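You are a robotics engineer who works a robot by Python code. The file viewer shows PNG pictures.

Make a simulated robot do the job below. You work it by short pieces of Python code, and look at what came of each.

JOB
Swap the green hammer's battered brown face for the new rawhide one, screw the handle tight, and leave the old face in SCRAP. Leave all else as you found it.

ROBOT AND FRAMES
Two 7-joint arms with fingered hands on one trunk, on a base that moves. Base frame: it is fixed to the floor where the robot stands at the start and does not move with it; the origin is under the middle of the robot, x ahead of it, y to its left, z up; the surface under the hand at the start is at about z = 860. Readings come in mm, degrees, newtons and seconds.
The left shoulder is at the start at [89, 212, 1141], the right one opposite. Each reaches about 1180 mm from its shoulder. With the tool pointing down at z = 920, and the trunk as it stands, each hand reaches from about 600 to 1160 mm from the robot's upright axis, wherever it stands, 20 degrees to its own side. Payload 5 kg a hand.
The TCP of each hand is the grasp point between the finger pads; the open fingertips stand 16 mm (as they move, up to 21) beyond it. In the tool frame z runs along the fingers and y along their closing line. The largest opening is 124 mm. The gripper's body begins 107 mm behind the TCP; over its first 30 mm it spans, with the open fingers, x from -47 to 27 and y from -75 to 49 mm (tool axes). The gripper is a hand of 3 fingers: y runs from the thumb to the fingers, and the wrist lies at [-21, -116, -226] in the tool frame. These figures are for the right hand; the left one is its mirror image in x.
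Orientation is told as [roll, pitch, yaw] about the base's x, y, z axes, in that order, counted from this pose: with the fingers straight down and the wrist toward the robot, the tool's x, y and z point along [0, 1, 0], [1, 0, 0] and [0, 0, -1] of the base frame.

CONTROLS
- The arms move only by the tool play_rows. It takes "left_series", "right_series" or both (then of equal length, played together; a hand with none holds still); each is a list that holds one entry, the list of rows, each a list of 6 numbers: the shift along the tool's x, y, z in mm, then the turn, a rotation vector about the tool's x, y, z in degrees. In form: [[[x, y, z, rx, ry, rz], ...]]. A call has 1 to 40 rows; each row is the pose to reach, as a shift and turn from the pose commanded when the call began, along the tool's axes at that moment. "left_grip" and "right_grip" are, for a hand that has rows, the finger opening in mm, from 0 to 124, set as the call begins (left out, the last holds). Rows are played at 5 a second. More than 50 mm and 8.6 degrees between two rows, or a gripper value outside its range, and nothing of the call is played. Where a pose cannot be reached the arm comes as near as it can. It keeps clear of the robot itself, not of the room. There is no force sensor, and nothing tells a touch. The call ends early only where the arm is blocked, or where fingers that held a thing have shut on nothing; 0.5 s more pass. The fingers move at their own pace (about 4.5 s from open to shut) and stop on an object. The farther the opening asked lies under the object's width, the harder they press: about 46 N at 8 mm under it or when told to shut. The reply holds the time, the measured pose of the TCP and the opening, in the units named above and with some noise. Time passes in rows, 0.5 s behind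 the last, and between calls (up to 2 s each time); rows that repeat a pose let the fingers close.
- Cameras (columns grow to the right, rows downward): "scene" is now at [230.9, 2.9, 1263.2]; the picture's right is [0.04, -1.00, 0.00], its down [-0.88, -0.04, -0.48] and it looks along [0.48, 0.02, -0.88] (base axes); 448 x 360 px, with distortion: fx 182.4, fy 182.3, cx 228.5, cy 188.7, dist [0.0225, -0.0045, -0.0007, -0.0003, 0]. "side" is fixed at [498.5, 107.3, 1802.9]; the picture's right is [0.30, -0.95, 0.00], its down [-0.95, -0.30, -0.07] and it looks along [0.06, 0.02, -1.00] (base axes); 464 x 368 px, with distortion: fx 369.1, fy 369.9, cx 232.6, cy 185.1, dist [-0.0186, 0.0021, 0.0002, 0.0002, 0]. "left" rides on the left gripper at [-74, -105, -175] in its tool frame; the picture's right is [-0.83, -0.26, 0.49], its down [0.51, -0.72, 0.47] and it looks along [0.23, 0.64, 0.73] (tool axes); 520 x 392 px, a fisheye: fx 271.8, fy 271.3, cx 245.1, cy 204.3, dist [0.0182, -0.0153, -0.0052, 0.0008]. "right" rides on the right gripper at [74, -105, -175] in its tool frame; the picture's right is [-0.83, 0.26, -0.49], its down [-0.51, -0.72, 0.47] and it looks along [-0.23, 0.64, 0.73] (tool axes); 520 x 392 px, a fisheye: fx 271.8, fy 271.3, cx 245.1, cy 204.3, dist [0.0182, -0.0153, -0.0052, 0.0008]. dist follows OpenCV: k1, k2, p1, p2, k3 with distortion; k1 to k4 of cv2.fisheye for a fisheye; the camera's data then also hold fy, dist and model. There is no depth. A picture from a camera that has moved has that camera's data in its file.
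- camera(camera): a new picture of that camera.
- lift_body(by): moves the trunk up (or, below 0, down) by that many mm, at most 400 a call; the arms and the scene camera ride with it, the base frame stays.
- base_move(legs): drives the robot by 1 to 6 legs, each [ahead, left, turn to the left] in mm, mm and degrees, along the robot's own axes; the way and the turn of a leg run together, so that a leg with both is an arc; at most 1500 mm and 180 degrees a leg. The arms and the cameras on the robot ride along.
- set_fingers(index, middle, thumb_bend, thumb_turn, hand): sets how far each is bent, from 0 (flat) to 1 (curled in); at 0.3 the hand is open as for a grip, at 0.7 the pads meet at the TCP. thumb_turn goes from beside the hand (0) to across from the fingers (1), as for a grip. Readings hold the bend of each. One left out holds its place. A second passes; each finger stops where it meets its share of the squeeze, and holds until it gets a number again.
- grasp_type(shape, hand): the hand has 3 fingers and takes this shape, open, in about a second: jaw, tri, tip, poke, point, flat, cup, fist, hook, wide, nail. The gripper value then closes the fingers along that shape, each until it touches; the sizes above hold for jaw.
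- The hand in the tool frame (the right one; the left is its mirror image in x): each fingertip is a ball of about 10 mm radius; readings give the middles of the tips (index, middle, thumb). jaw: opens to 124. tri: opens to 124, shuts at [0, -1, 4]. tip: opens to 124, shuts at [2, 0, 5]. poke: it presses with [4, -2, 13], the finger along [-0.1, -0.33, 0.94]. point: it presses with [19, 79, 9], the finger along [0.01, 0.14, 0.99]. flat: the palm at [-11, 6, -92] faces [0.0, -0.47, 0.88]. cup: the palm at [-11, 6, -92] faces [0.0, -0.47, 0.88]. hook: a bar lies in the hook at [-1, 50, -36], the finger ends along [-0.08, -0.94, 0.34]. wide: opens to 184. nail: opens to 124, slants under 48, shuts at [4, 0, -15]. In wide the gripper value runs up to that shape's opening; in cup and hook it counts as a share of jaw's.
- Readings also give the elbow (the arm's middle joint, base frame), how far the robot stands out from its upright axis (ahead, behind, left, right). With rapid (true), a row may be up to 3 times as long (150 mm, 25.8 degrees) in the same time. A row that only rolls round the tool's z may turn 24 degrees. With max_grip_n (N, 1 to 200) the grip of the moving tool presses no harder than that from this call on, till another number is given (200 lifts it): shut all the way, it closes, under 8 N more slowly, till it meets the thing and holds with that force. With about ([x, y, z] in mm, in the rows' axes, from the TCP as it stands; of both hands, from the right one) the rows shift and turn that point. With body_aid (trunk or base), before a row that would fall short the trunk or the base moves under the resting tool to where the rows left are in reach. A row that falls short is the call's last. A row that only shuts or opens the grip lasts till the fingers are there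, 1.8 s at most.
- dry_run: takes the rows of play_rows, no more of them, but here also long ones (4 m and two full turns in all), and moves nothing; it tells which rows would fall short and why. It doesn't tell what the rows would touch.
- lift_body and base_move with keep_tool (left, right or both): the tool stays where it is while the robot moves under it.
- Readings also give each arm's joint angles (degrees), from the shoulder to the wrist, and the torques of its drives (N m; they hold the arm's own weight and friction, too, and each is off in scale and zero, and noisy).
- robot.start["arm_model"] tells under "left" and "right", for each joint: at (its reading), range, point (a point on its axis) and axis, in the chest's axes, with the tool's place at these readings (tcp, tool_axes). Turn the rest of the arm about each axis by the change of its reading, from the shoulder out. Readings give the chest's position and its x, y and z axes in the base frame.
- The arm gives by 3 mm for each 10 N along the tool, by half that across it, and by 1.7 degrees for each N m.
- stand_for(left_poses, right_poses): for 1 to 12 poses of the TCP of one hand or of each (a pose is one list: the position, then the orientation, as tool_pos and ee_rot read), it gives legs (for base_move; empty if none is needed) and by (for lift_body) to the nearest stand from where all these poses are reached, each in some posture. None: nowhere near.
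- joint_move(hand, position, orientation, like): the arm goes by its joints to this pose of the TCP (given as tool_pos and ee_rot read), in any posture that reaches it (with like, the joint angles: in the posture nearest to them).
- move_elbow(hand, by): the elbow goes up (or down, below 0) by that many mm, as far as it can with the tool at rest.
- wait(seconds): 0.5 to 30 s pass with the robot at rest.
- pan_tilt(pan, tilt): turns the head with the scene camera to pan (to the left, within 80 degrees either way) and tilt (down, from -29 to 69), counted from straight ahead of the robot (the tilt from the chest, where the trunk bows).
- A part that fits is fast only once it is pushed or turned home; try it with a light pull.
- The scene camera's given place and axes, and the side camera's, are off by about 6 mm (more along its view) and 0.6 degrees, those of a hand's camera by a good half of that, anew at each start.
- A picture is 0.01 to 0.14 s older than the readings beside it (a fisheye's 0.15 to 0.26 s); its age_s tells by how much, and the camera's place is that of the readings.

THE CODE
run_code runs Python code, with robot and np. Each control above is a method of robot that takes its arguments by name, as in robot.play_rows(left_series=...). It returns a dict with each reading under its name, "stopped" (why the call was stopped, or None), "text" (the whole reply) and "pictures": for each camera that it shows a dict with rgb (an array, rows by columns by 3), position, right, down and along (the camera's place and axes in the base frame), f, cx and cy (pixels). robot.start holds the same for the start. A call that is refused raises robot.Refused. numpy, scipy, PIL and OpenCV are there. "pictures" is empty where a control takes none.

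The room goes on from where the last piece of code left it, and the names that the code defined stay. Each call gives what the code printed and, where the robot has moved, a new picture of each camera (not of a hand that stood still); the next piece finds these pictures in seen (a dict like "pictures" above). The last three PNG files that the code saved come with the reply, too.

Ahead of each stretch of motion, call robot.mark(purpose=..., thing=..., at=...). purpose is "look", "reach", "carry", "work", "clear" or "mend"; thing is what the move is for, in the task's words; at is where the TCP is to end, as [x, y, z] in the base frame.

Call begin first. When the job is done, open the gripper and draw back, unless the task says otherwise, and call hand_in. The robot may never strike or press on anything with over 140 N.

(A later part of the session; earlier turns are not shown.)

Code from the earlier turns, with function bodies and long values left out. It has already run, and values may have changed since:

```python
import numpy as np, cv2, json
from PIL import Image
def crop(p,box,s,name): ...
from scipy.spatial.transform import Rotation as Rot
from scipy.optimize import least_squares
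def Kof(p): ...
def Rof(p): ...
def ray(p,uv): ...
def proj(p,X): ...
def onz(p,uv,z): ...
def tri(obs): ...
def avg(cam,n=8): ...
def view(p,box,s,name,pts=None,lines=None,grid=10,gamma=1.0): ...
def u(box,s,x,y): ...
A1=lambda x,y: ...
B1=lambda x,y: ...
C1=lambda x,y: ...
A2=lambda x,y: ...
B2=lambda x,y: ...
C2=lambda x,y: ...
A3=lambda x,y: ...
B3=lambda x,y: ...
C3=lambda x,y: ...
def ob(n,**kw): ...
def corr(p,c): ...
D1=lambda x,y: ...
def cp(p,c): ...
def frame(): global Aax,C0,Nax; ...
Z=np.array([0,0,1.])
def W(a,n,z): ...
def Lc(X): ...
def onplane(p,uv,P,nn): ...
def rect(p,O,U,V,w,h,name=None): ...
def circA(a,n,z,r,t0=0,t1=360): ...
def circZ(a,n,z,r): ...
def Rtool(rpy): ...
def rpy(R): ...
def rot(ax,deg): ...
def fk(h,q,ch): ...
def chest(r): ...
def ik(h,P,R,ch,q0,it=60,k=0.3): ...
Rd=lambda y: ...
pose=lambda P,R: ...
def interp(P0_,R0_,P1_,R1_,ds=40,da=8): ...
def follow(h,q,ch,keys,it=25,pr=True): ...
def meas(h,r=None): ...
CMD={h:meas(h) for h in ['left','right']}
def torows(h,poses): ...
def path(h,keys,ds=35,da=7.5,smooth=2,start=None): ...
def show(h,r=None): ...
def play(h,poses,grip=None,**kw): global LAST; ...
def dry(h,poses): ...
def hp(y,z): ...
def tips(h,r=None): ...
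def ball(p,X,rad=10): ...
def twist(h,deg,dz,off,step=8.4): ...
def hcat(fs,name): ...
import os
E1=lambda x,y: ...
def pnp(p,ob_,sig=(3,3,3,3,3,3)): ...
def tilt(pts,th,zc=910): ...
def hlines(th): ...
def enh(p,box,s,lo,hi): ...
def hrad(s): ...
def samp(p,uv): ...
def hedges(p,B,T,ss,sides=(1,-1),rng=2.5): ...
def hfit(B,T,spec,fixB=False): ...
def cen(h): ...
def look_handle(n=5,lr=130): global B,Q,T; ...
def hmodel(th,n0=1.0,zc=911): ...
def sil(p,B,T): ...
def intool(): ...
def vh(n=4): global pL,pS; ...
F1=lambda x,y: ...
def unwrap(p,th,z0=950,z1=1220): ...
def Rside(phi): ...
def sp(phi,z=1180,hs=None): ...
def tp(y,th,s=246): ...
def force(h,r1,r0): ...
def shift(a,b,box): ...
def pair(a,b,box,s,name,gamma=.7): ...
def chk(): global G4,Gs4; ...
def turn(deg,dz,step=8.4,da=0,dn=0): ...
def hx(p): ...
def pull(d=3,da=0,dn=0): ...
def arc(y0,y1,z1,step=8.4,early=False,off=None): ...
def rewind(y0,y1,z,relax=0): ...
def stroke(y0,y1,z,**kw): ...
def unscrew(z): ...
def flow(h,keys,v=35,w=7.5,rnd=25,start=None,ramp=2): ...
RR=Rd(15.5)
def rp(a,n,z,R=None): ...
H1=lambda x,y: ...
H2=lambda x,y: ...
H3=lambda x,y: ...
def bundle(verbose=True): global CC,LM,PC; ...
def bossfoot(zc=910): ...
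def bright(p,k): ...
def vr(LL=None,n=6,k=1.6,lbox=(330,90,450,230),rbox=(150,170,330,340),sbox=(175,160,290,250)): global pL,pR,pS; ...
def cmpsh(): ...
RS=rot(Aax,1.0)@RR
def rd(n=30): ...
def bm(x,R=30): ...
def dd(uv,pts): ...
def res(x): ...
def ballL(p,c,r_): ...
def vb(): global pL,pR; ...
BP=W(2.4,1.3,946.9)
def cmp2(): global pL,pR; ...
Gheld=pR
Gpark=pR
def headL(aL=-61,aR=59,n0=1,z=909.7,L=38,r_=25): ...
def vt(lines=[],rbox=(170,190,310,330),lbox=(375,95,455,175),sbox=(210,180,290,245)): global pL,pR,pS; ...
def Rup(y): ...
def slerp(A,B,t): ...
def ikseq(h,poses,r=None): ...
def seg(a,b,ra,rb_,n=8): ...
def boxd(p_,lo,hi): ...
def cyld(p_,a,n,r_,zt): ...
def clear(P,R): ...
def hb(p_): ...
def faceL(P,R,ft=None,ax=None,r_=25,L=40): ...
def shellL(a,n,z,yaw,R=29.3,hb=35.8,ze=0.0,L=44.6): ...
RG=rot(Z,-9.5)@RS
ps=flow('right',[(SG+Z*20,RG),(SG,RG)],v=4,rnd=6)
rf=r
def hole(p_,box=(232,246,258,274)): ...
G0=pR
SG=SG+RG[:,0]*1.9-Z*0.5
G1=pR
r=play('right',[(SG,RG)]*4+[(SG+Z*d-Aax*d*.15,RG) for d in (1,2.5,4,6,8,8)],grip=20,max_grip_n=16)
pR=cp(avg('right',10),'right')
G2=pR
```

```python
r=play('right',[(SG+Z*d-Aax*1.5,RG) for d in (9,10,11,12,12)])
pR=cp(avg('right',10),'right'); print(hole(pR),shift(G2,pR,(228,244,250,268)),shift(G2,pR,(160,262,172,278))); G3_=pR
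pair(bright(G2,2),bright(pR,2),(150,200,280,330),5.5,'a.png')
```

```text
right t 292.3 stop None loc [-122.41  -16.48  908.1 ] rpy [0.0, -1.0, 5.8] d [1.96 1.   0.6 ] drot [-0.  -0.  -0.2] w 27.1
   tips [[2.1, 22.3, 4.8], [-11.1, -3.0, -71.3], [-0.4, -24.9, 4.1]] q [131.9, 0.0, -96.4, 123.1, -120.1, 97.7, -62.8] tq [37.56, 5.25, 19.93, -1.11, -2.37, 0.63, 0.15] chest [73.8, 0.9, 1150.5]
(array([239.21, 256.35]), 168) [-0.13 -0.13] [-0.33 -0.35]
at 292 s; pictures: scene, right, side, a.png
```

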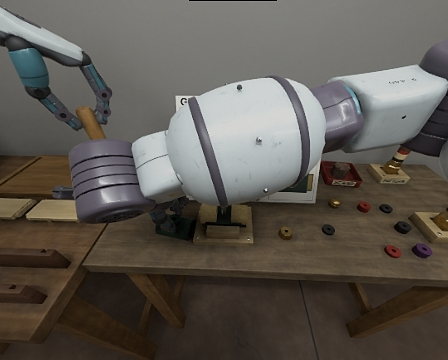

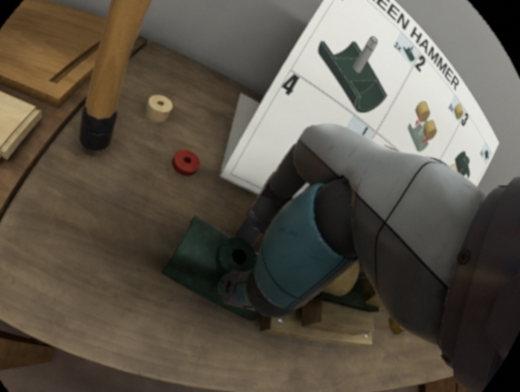

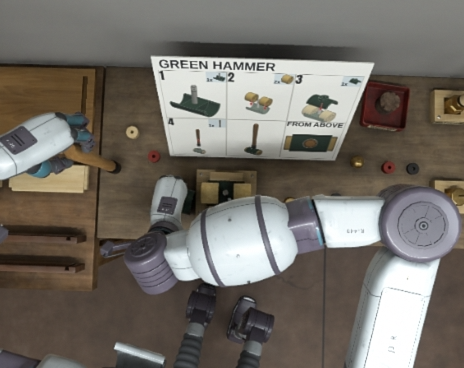

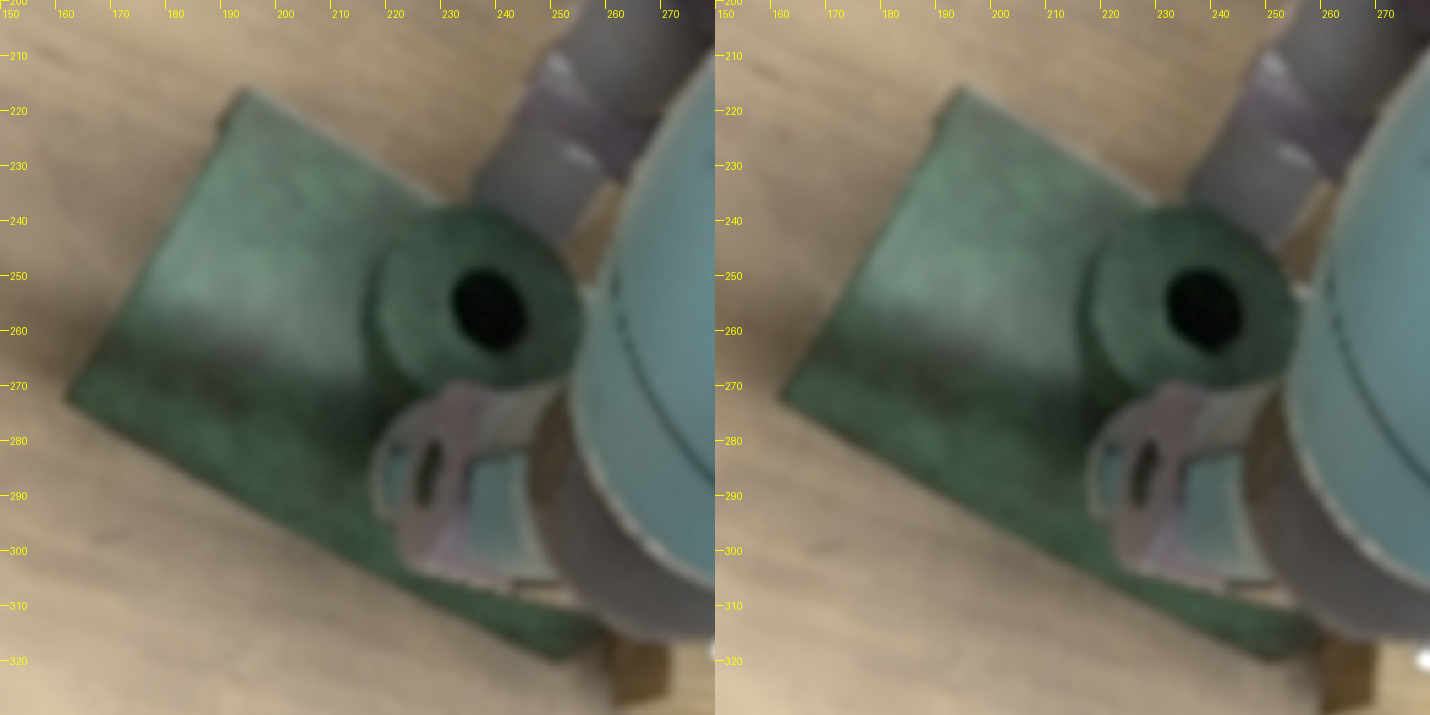

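```python
RH=rot(Z,3.0)@RS
HP=W(5.5,1.0,982)
ps=flow('right',[(W(-122,-14,965),slerp(RG,RH,.5)),(W(-90,-4,992),RH),(W(-5,1,992),RH),(HP,RH)],v=22,rnd=20,ramp=3)
r=play('right',ps+[ps[-1]]); rf=r
pR=cp(avg('right',12),'right'); pL=cp(avg('left',12),'left'); pS=cp(avg('scene',12),'scene'); print(hole(pR))
view(bright(pR,1.8),(130,200,280,345),7.5,'a.png',gamma=.7); view(pL,(360,100,440,205),10,'b.png',gamma=.6); view(pS,(188,180,258,247),14,'c.png',gamma=.5)
```

```text
right t 295.3 stop stopped in row 14 (right hand): the held thing left the tool; the commanded pose is now the measured one loc [  7.71   0.66 983.  ] rpy [-0.2, -1.1, 18.3] d [ 2.21 -0.34  1.  ] drot [-0.16 -0.16 -0.2 ] w 19.4
   tips [[2.1, 18.2, 5.2], [-11.7, -5.5, -59.7], [-0.2, -18.6, 2.9]] q [135.1, 22.5, -90.2, 132.3, -117.3, 87.6, -86.7] tq [34.96, 3.26, 15.91, -1.46, -1.6, 0.02, 0.32] chest [73.5, 0.6, 1150.5]
time_s: 295.3
left_tool_pos: [506.2, 410.4, 1129.7]
left_ee_rot: [0.0, 0.1, -24.8]
left_width: 25.4
left_shape: jaw
left_bend: [0.62, 0.63, 0.63, 1.0]
left_fingertips: [[-8.5, 21.5, 5.4], [14.9, 22.5, 4.5], [0.6, -20.8, 2.4]]
left_joint angles: [145.4, 94.6, -78.5, 127.9, 102.4, -80.7, 11.9]
left_joint torques: [13.64, -12.19, 14.24, -5.4, -0.08, 1.47, 0.17]
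left_elbow: [82.0, 691.6, 1146.4]
right_tool_pos: [529.6, 122.8, 983.0]
right_ee_rot: [-0.2, -1.1, 18.3]
right_width: 19.4
right_shape: tip
right_bend: [0.64, 0.95, 0.63, 1.0]
right_fingertips: [[2.1, 18.2, 5.2], [-11.7, -5.5, -59.7], [-0.2, -18.6, 2.9]]
right_joint angles: [135.1, 22.5, -90.2, 132.3, -117.3, 87.6, -86.7]
right_joint torques: [34.96, 3.26, 15.91, -1.46, -1.6, 0.02, 0.32]
right_elbow: [537.5, -361.1, 1228.7]
right joints allow a turn about the tool's z of: [290.0, -60.0]
trunk travel left (down, up): [-331.0, 232.0]
robot x, y, heading: [1.3, -1.1, 0.1]
stands out: [619.0, 288.0, 772.0, 435.0]
chest position: [73.5, 0.6, 1150.5]
chest axes: [[0.8339, 0.0, -0.552], [0.0, 1.0, 0.0], [0.552, 0.0, 0.8339]]
head pan, tilt: [17.9, 42.1]
stopped in row 14 (right hand): the held thing left the tool; the commanded pose is now the measured one
(array([235.58, 251.23]), 77)
at 296 s; pictures: scene, right, side, a.png, b.png, c.png
```

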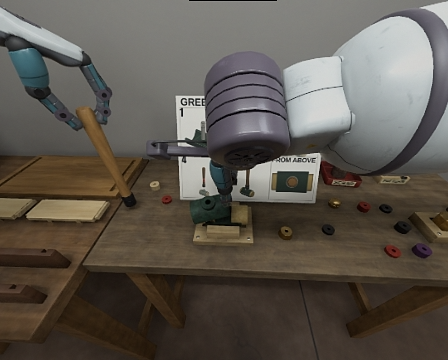

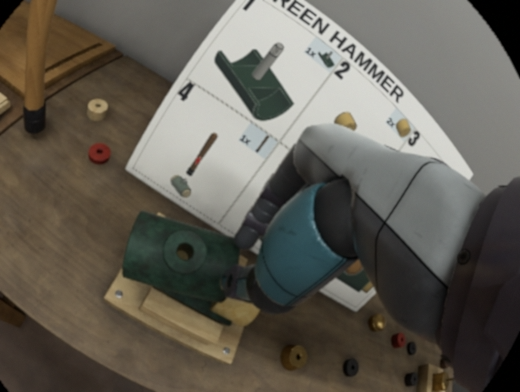

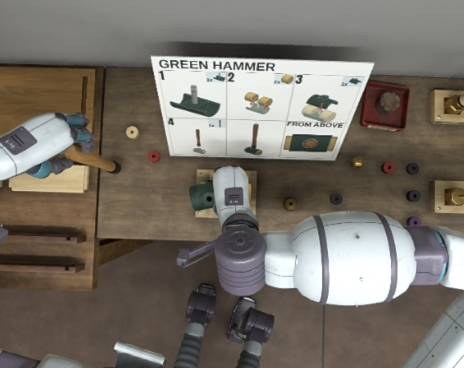

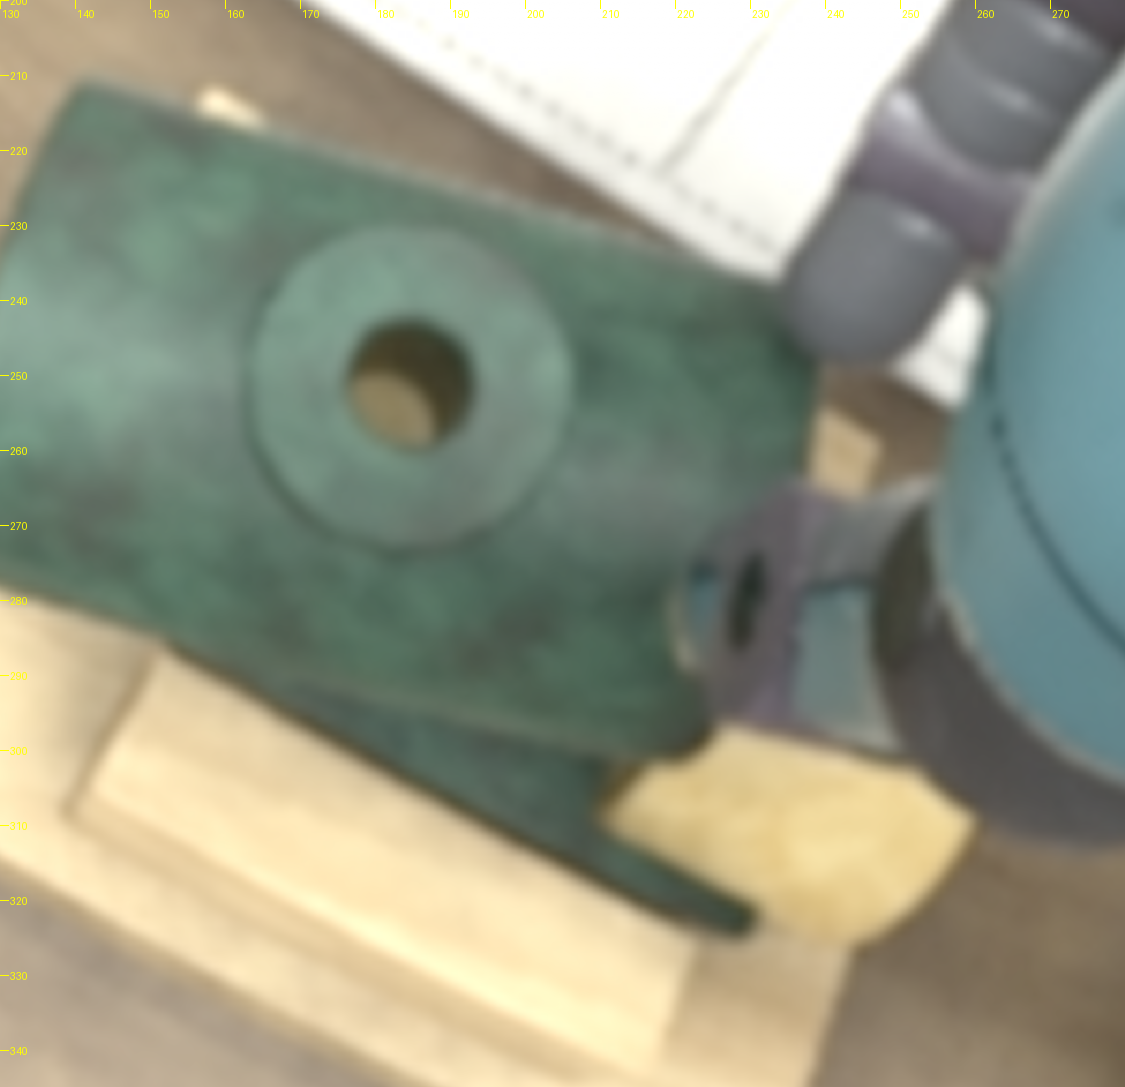

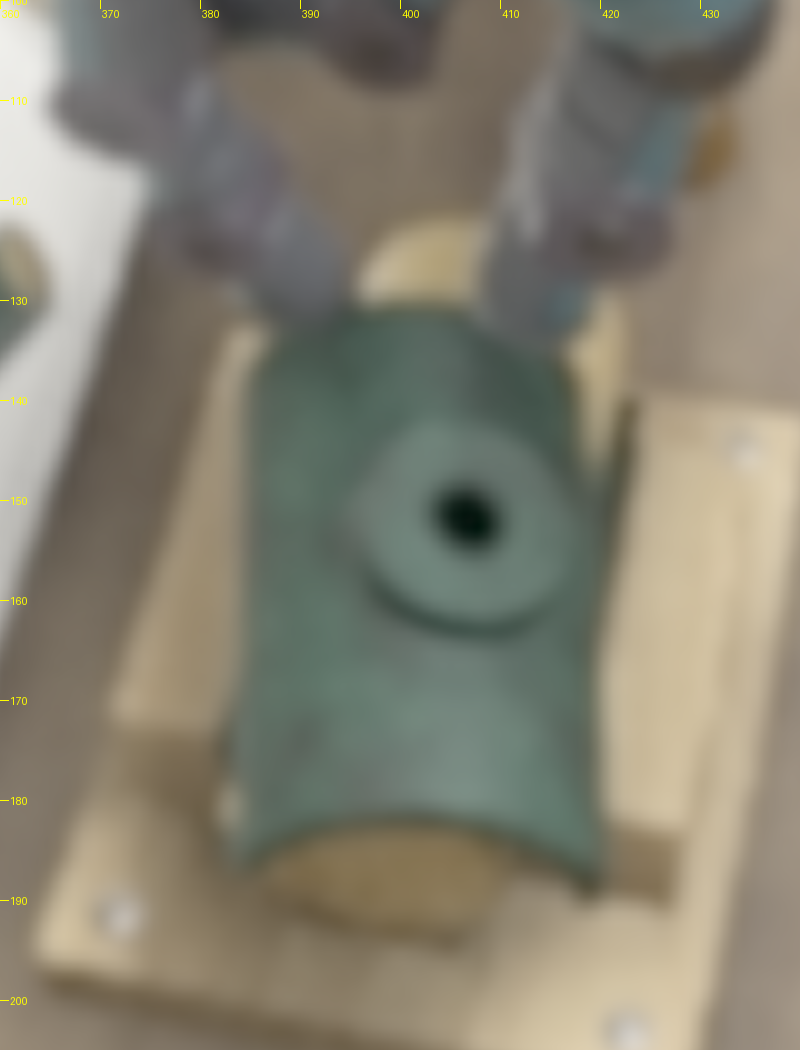

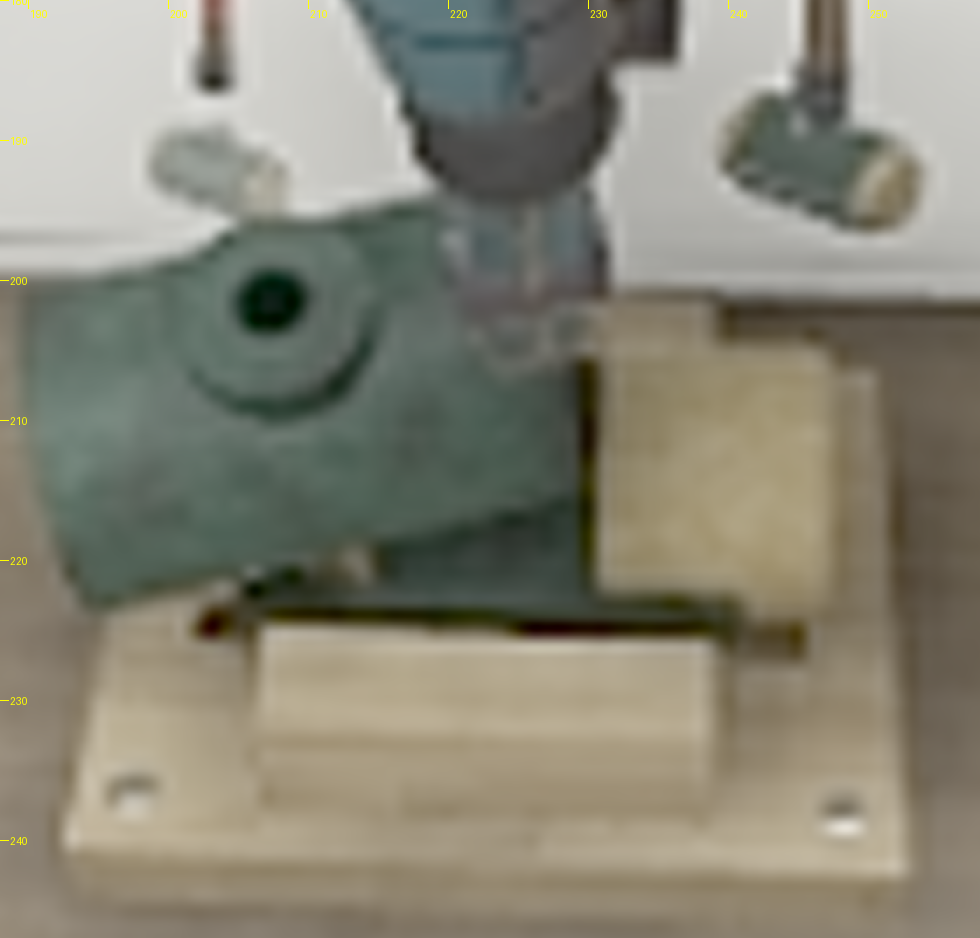

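```python
pR=cp(avg('right',12),'right'); pL=cp(avg('left',12),'left'); pS=cp(avg('scene',12),'scene'); pD=cp(avg('side',12),'side')
SP=dict(hole=(0,0,35.8),fl=(-44.8,-29.3,1),fr=(44.8,-29.3,1),bl=(-44.8,29.3,1),br=(44.8,29.3,1))
Bm=np.c_[Aax,Nax,Z]
def shT(x):
    Rs=Bm@Rot.from_euler('xyz',x[3:],degrees=True).as_matrix(); return W(*x[:3]),Rs
def shfit(obs,x0):
    def f(x):
        c,Rs=shT(x); return np.concatenate([np.ravel(proj(p_,c+Rs@np.array(SP[k])))-uv for p_,k,uv in obs])
    s=least_squares(f,x0); print(s.x.round(1),s.fun.round(1)); return s.x
S0=[[Lc(p_) for p_ in L_] for L_ in shellL(0,0,0,0,ze=1,L=44.8)]
def shl(x):
    c,Rs=shT(x); return [[c+Rs@p_ for p_ in L_] for L_ in S0]
xs=shfit([(pR,'hole',(184.7,251.3)),(pR,'fr',(221.5,302)),(pL,'hole',(406.7,152)),(pL,'bl',(383,187.5)),(pL,'fl',(419.5,190.3)),(pS,'hole',(207.4,201.5)),(pS,'fl',(194.2,223.8)),(pS,'fr',(229,215.3))],[-30,0,925,15,-15,10])
HL=headL(aL=-58,aR=58.5,L=40)
L3=shl(xs)+[HL[0],HL[1],HL[4],HL[6],HL[7]]
view(bright(pR,1.8),(100,190,270,350),6.5,'a.png',gamma=.7,lines=L3); view(pL,(360,110,440,215),10,'b.png',gamma=.6,lines=L3)
view(pS,(183,187,258,247),10,'t1.png',gamma=.6,lines=L3); view(pD,(183,163,258,223),10,'t2.png',gamma=.6,lines=L3)
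Image.fromarray(np.hstack([np.array(Image.open(f)) for f in ('t1.png','t2.png')])).save('c.png'); [os.remove(f) for f in ('t1.png','t2.png')]
c,Rs=shT(xs); print({k:Lc(c+Rs@np.array(v)).round(1) for k,v in SP.items()})
```

```text
[-33.6  -3.4 938.9  14.5  -8.3  13. ] [ 0.7  0.7  0.3  0.3 -0.5  0.9  0.6  0.2 -0.1  1.4 -0.6 -0.4 -1.1 -1.   0.7 -1.5]
{'hole': array([-36.5, -13.2, 973.2]), 'fl': array([-69.5, -41. , 926.1]), 'fr': array([ 16.9, -21. , 939.1]), 'bl': array([-84.3,  13.8, 940.6]), 'br': array([  2.1,  33.7, 953.6])}
at 296 s; pictures: a.png, b.png, c.png
```

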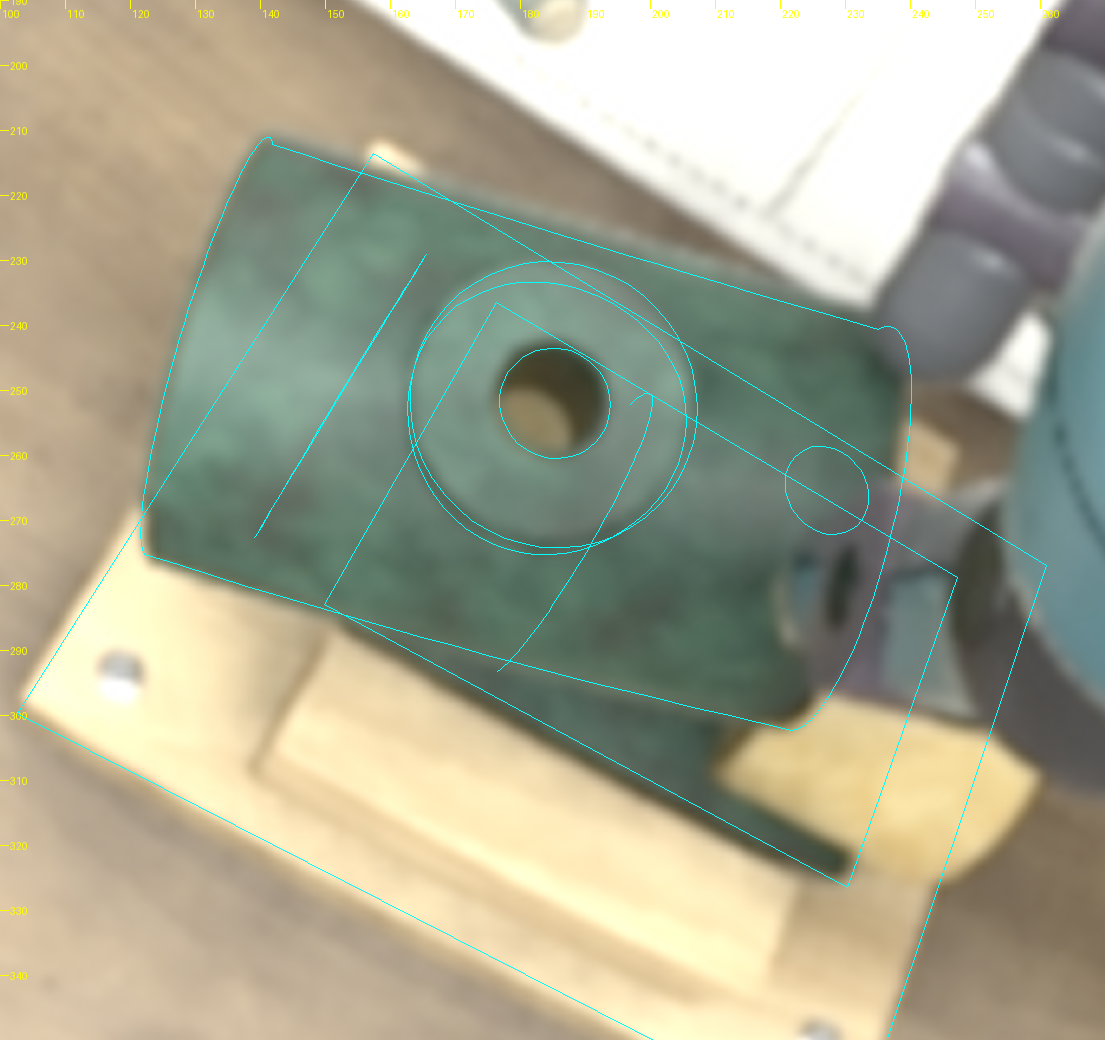

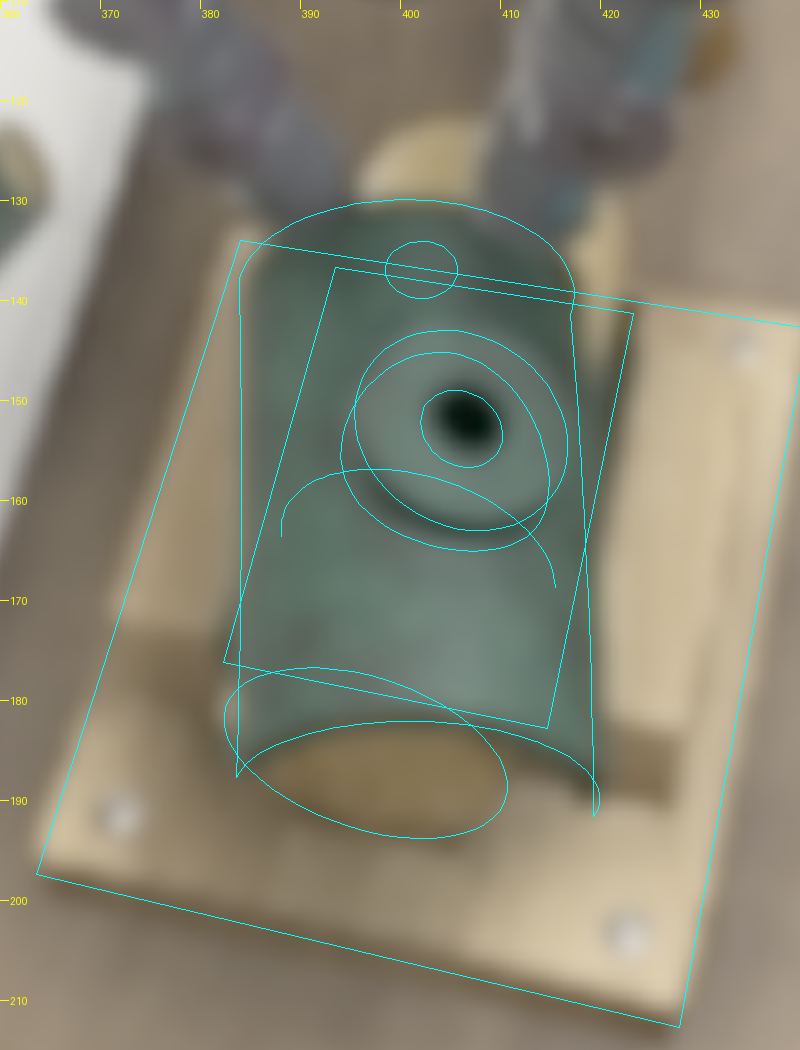

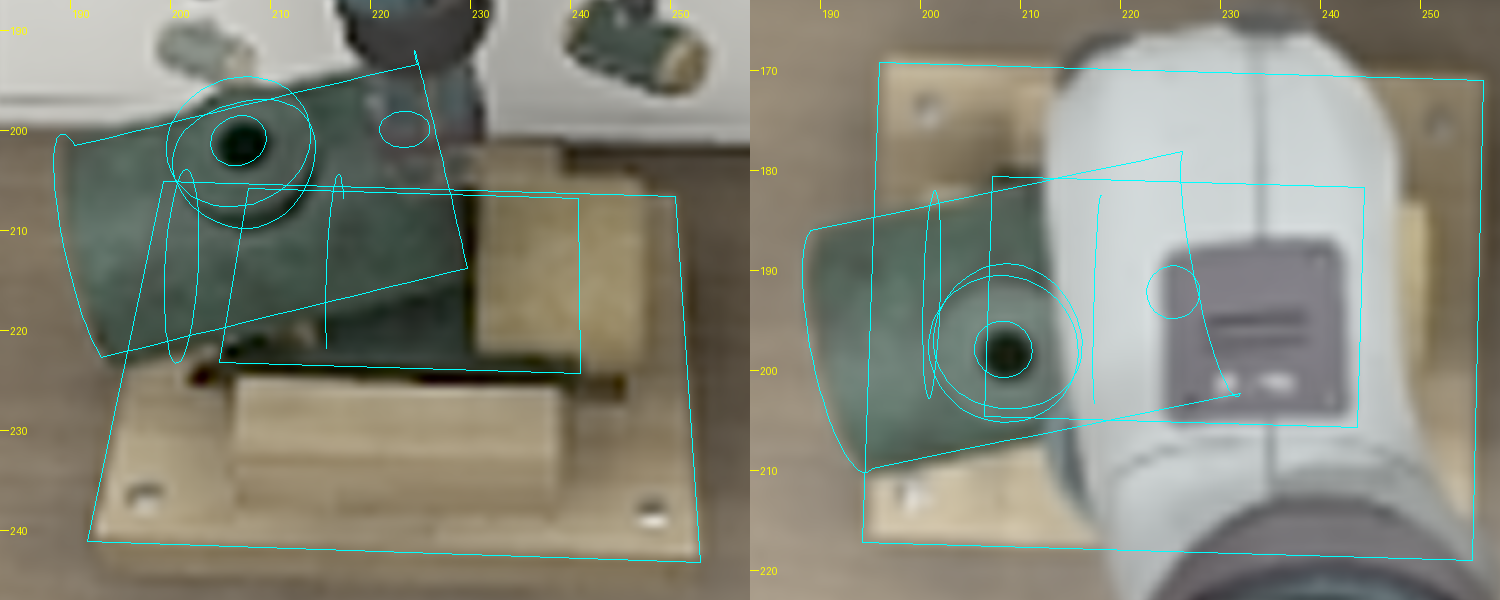

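```python
Vfall=(pR,pL,pS,pD)
T0=Bm.T@RR          # tool axes in the shell's frame
def grip_pose(x,dz,dx=-1.8,dy=-1.0):
    c,Rs=shT(x); return c+Rs@np.array([dx,dy,dz]),Rs@T0
xs0=xs.copy(); xs0[3]=16
Pa,Ra=grip_pose(xs0,75); Pg,Rg=grip_pose(xs0,3)
ps=flow('right',[(CMD['right'][0]+Z*22,CMD['right'][1]),(Pa,Ra)],v=6,w=3.2,rnd=10)
dry('right',ps+[(Pg,Rg)])
```

```text
16 every row is in reach
right fingertips at the last pose, as now bent (base frame): [[529.0, 175.0, 942.0], [497.0, 149.0, 996.0], [496.0, 153.0, 933.0]]
at 296 s; pictures: scene, side
```

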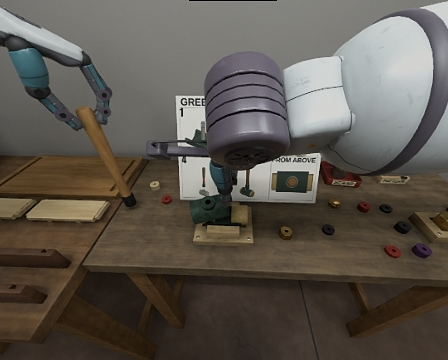

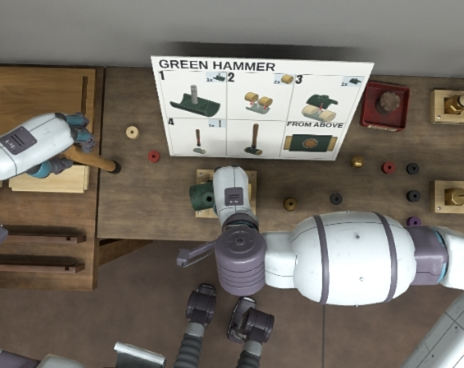

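```python
robot.mark(purpose='mend',thing="upper shell of the green hammer's head",at=list(Pg))
r=play('right',ps,grip=100)
r=robot.grasp_type(shape='jaw',hand='right'); LAST=r; print(r['right_fingertips'],r['stopped'])
def four(n=12):
    global pR,pL,pS,pD
    pR=cp(avg('right',n),'right'); pL=cp(avg('left',n),'left'); pS=cp(avg('scene',n),'scene'); pD=cp(avg('side',n),'side'); return pR,pL,pS,pD
def v4(L3,rbox=(130,190,300,360),lbox=(360,100,445,215)):
    view(bright(pR,1.8),rbox,6,'a.png',gamma=.7,lines=L3); view(pL,lbox,9,'b.png',gamma=.6,lines=L3)
    view(pS,(183,177,258,247),9,'t1.png',gamma=.55,lines=L3); view(pD,(183,158,258,228),9,'t2.png',gamma=.6,lines=L3)
    Image.fromarray(np.hstack([np.array(Image.open(f)) for f in ('t1.png','t2.png')])).save('c.png'); [os.remove(f) for f in ('t1.png','t2.png')]
Vf2=four(); v4(L3); print(shift(Vfall[1],pL,(398,144,416,165)),shift(Vfall[1],pL,(415,197,432,216)))
```

```text
right t 299.0 stop None loc [ -41.36  -27.34 1007.9 ] rpy [-8.9, -15.7, 31.0] d [-0.78 -0.17 -1.8 ] drot [-0.28 -0.02  0.05] w 99.5
   tips [[-0.5, 59.0, 5.4], [-12.8, -4.2, -56.0], [0.3, -61.5, 3.2]] q [139.7, 14.7, -92.5, 139.2, -130.5, 92.2, -85.5] tq [32.75, 5.46, 15.97, -2.9, -2.02, 0.32, 0.05] chest [73.5, 0.8, 1150.5]
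[[8.6, 69.3, 3.6], [-15.0, 63.0, 4.3], [-0.2, -71.9, 2.1]] None
[-8.72 14.86] [-0.35  0.09]
at 300 s; pictures: scene, right, side, a.png, b.png, c.png
```

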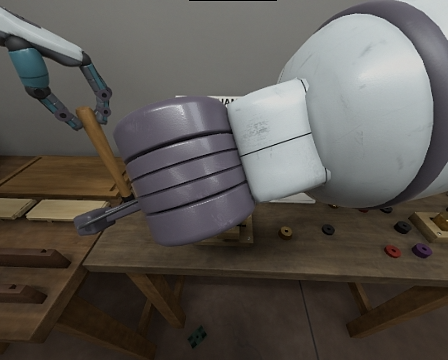

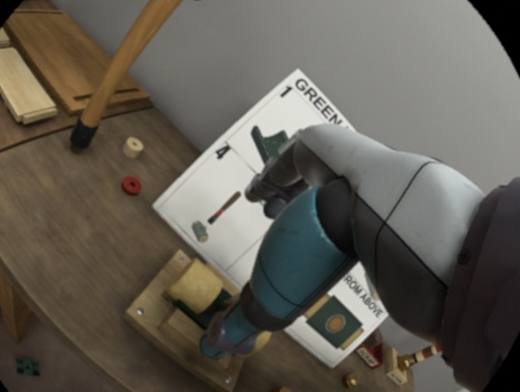

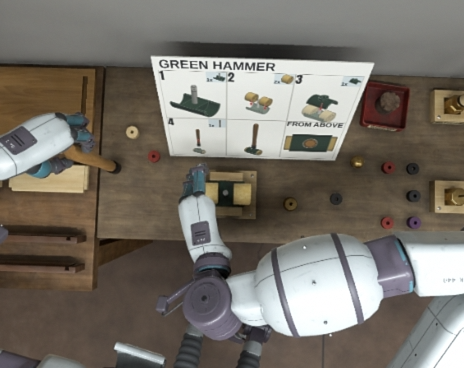

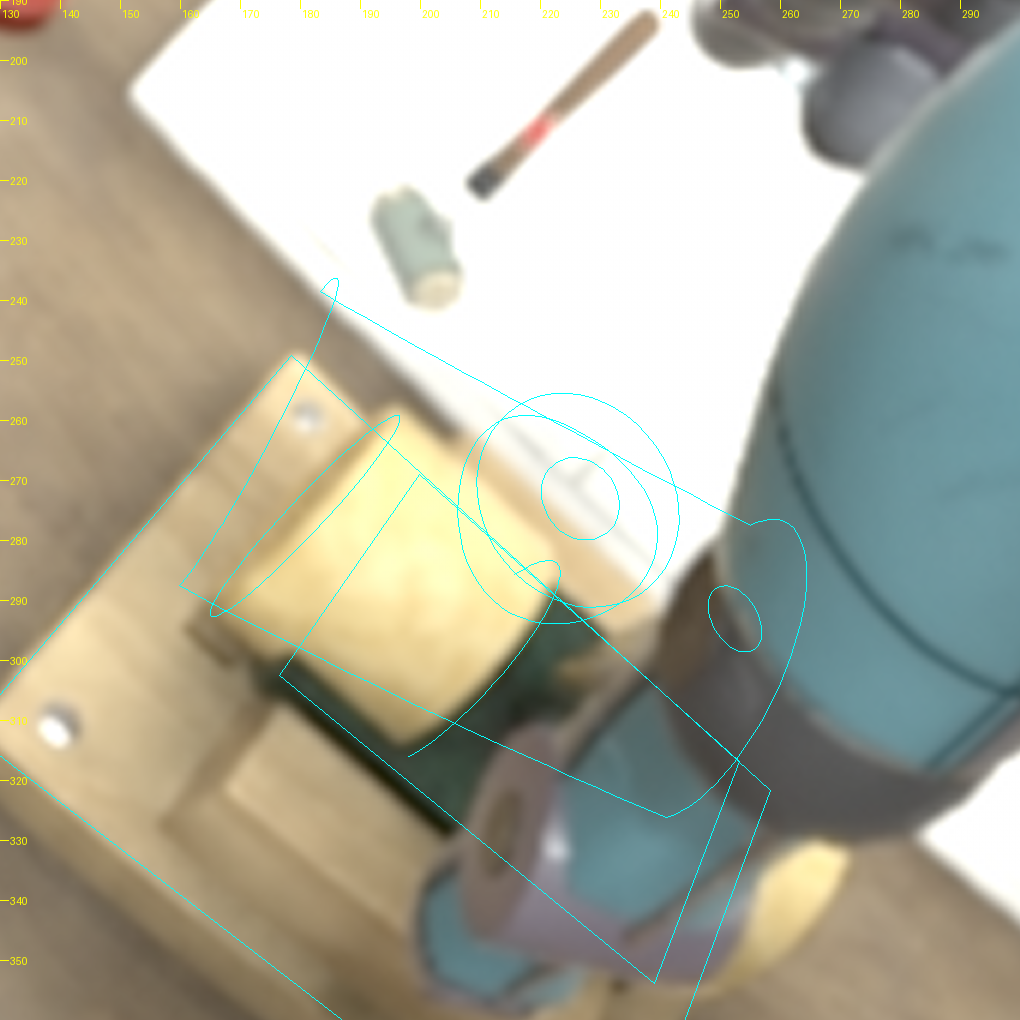

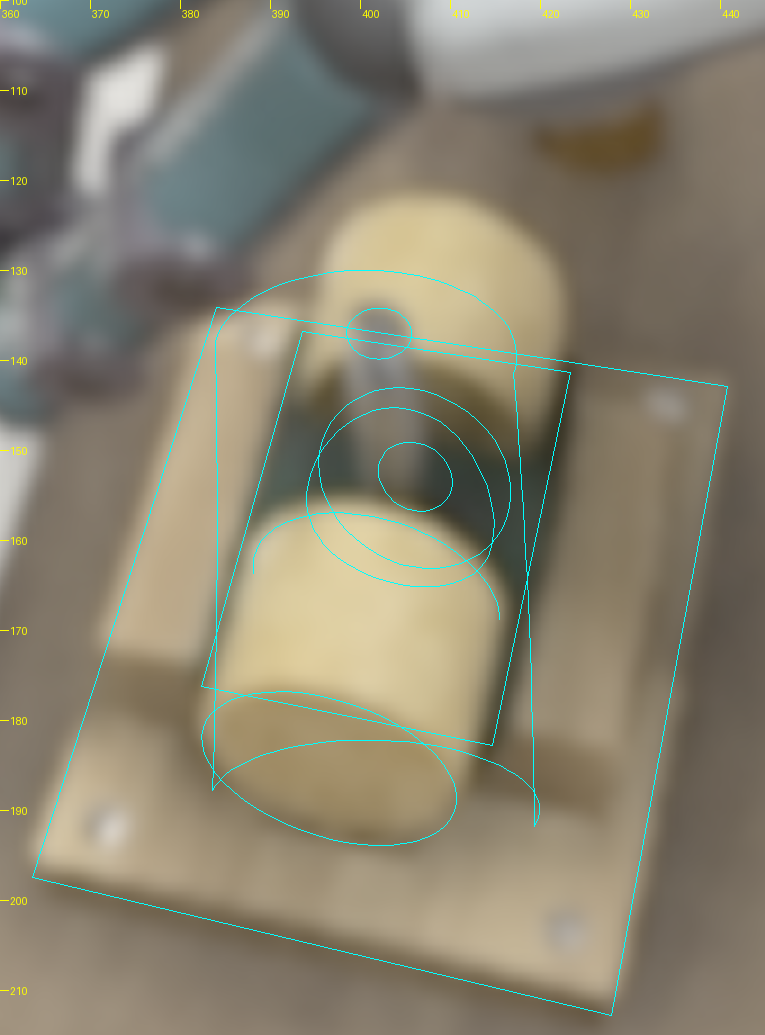

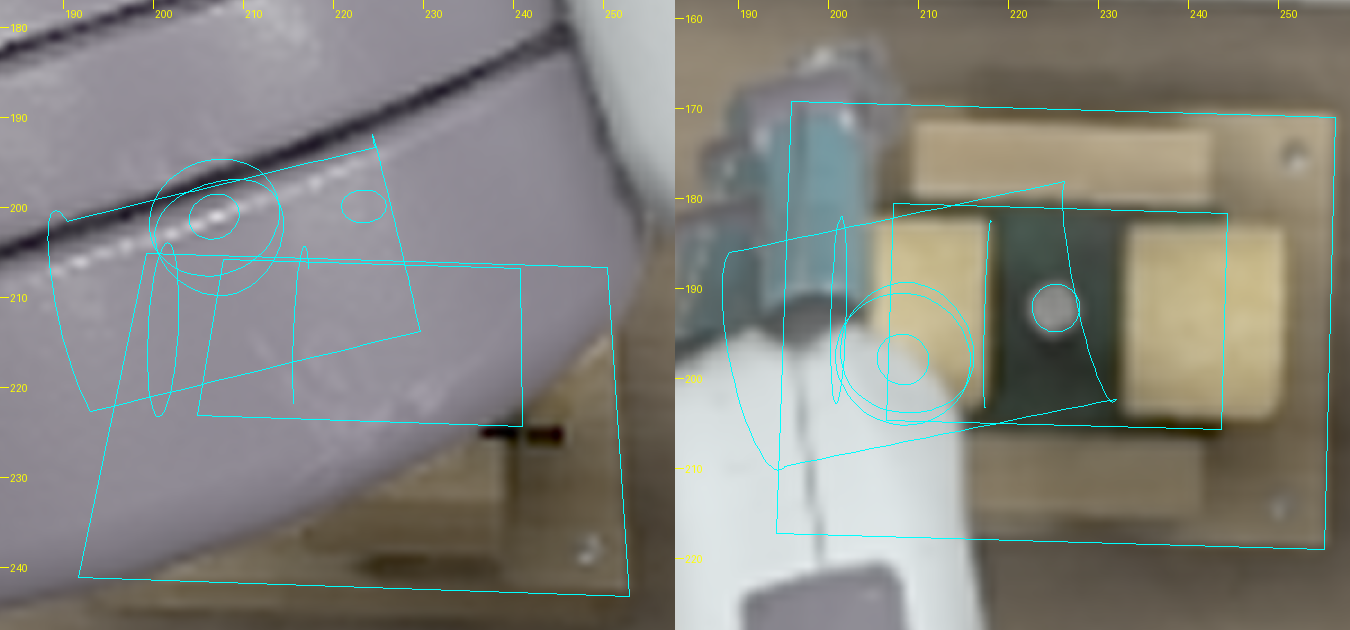

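```python
Vfl=four(20)
view(bright(pS,2.5),(172,315,222,360),20,'a.png',gamma=.7,grid=5)
view(bright(pR,2.5),(2,342,56,391),18,'b.png',gamma=.7,grid=5)
view(pL,(0,0,520,392),2.4,'c.png',gamma=.6,grid=50)
print(tri([(pS,(197,337)),(pR,(27,366))]), onz(pS,(197,337),15), onz(pR,(27,366),15))
X=onz(pS,(197,337),15); print(Lc(X),proj(pD,X),proj(pL,X))
print(robot.start['text'])
```

```text
(array([374.9 , 253.87, -43.04]), [array([-0.,  0.]), array([0., 0.])]) [369.27 243.8   15.  ] [372.02 249.87  15.  ]
[-151.75 -121.5    15.  ] [195.87 224.92] [415.24 317.95]
time_s: 0.0
left_tool_pos: [596.7, 354.0, 1082.9]
left_ee_rot: [-0.1, 0.0, 0.1]
left_width: 123.5
left_shape: jaw
left_bend: [0.3, 0.3, 0.3, 0.97]
left_fingertips: [[-8.8, 71.4, 3.3], [16.5, 71.2, 4.3], [0.0, -71.4, 1.8]]
left_joint angles: [80.1, 63.0, -11.3, 129.8, 68.8, -106.4, 41.8]
left_joint torques: [25.13, 16.17, 11.33, -0.97, -0.59, 1.06, 0.11]
left_elbow: [277.0, 634.3, 1010.7]
right_tool_pos: [671.5, -163.7, 1129.3]
right_ee_rot: [0.0, 0.0, 0.1]
right_width: 123.6
right_shape: jaw
right_bend: [0.3, 0.3, 0.3, 0.97]
right_fingertips: [[8.8, 70.7, 3.7], [-16.2, 72.5, 5.3], [0.5, -72.1, 2.4]]
right_joint angles: [113.3, 45.1, -47.3, 121.2, -115.3, 109.6, -120.6]
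right_joint torques: [36.27, 5.39, 14.44, -0.27, -1.4, -0.85, 0.01]
right_elbow: [444.7, -534.6, 1101.2]
trunk travel left (down, up): [-333.0, 231.0]
robot x, y, heading: [1.3, -1.1, 0.1]
stands out: [768.0, 288.0, 732.0, 624.0]
chest position: [72.1, 0.1, 1152.2]
chest axes: [[0.8346, 0.0, -0.5508], [0.0, 1.0, 0.0], [0.5508, 0.0, 0.8346]]
head pan, tilt: [2.5, 61.5]
at 300 s; pictures: a.png, b.png, c.png
```

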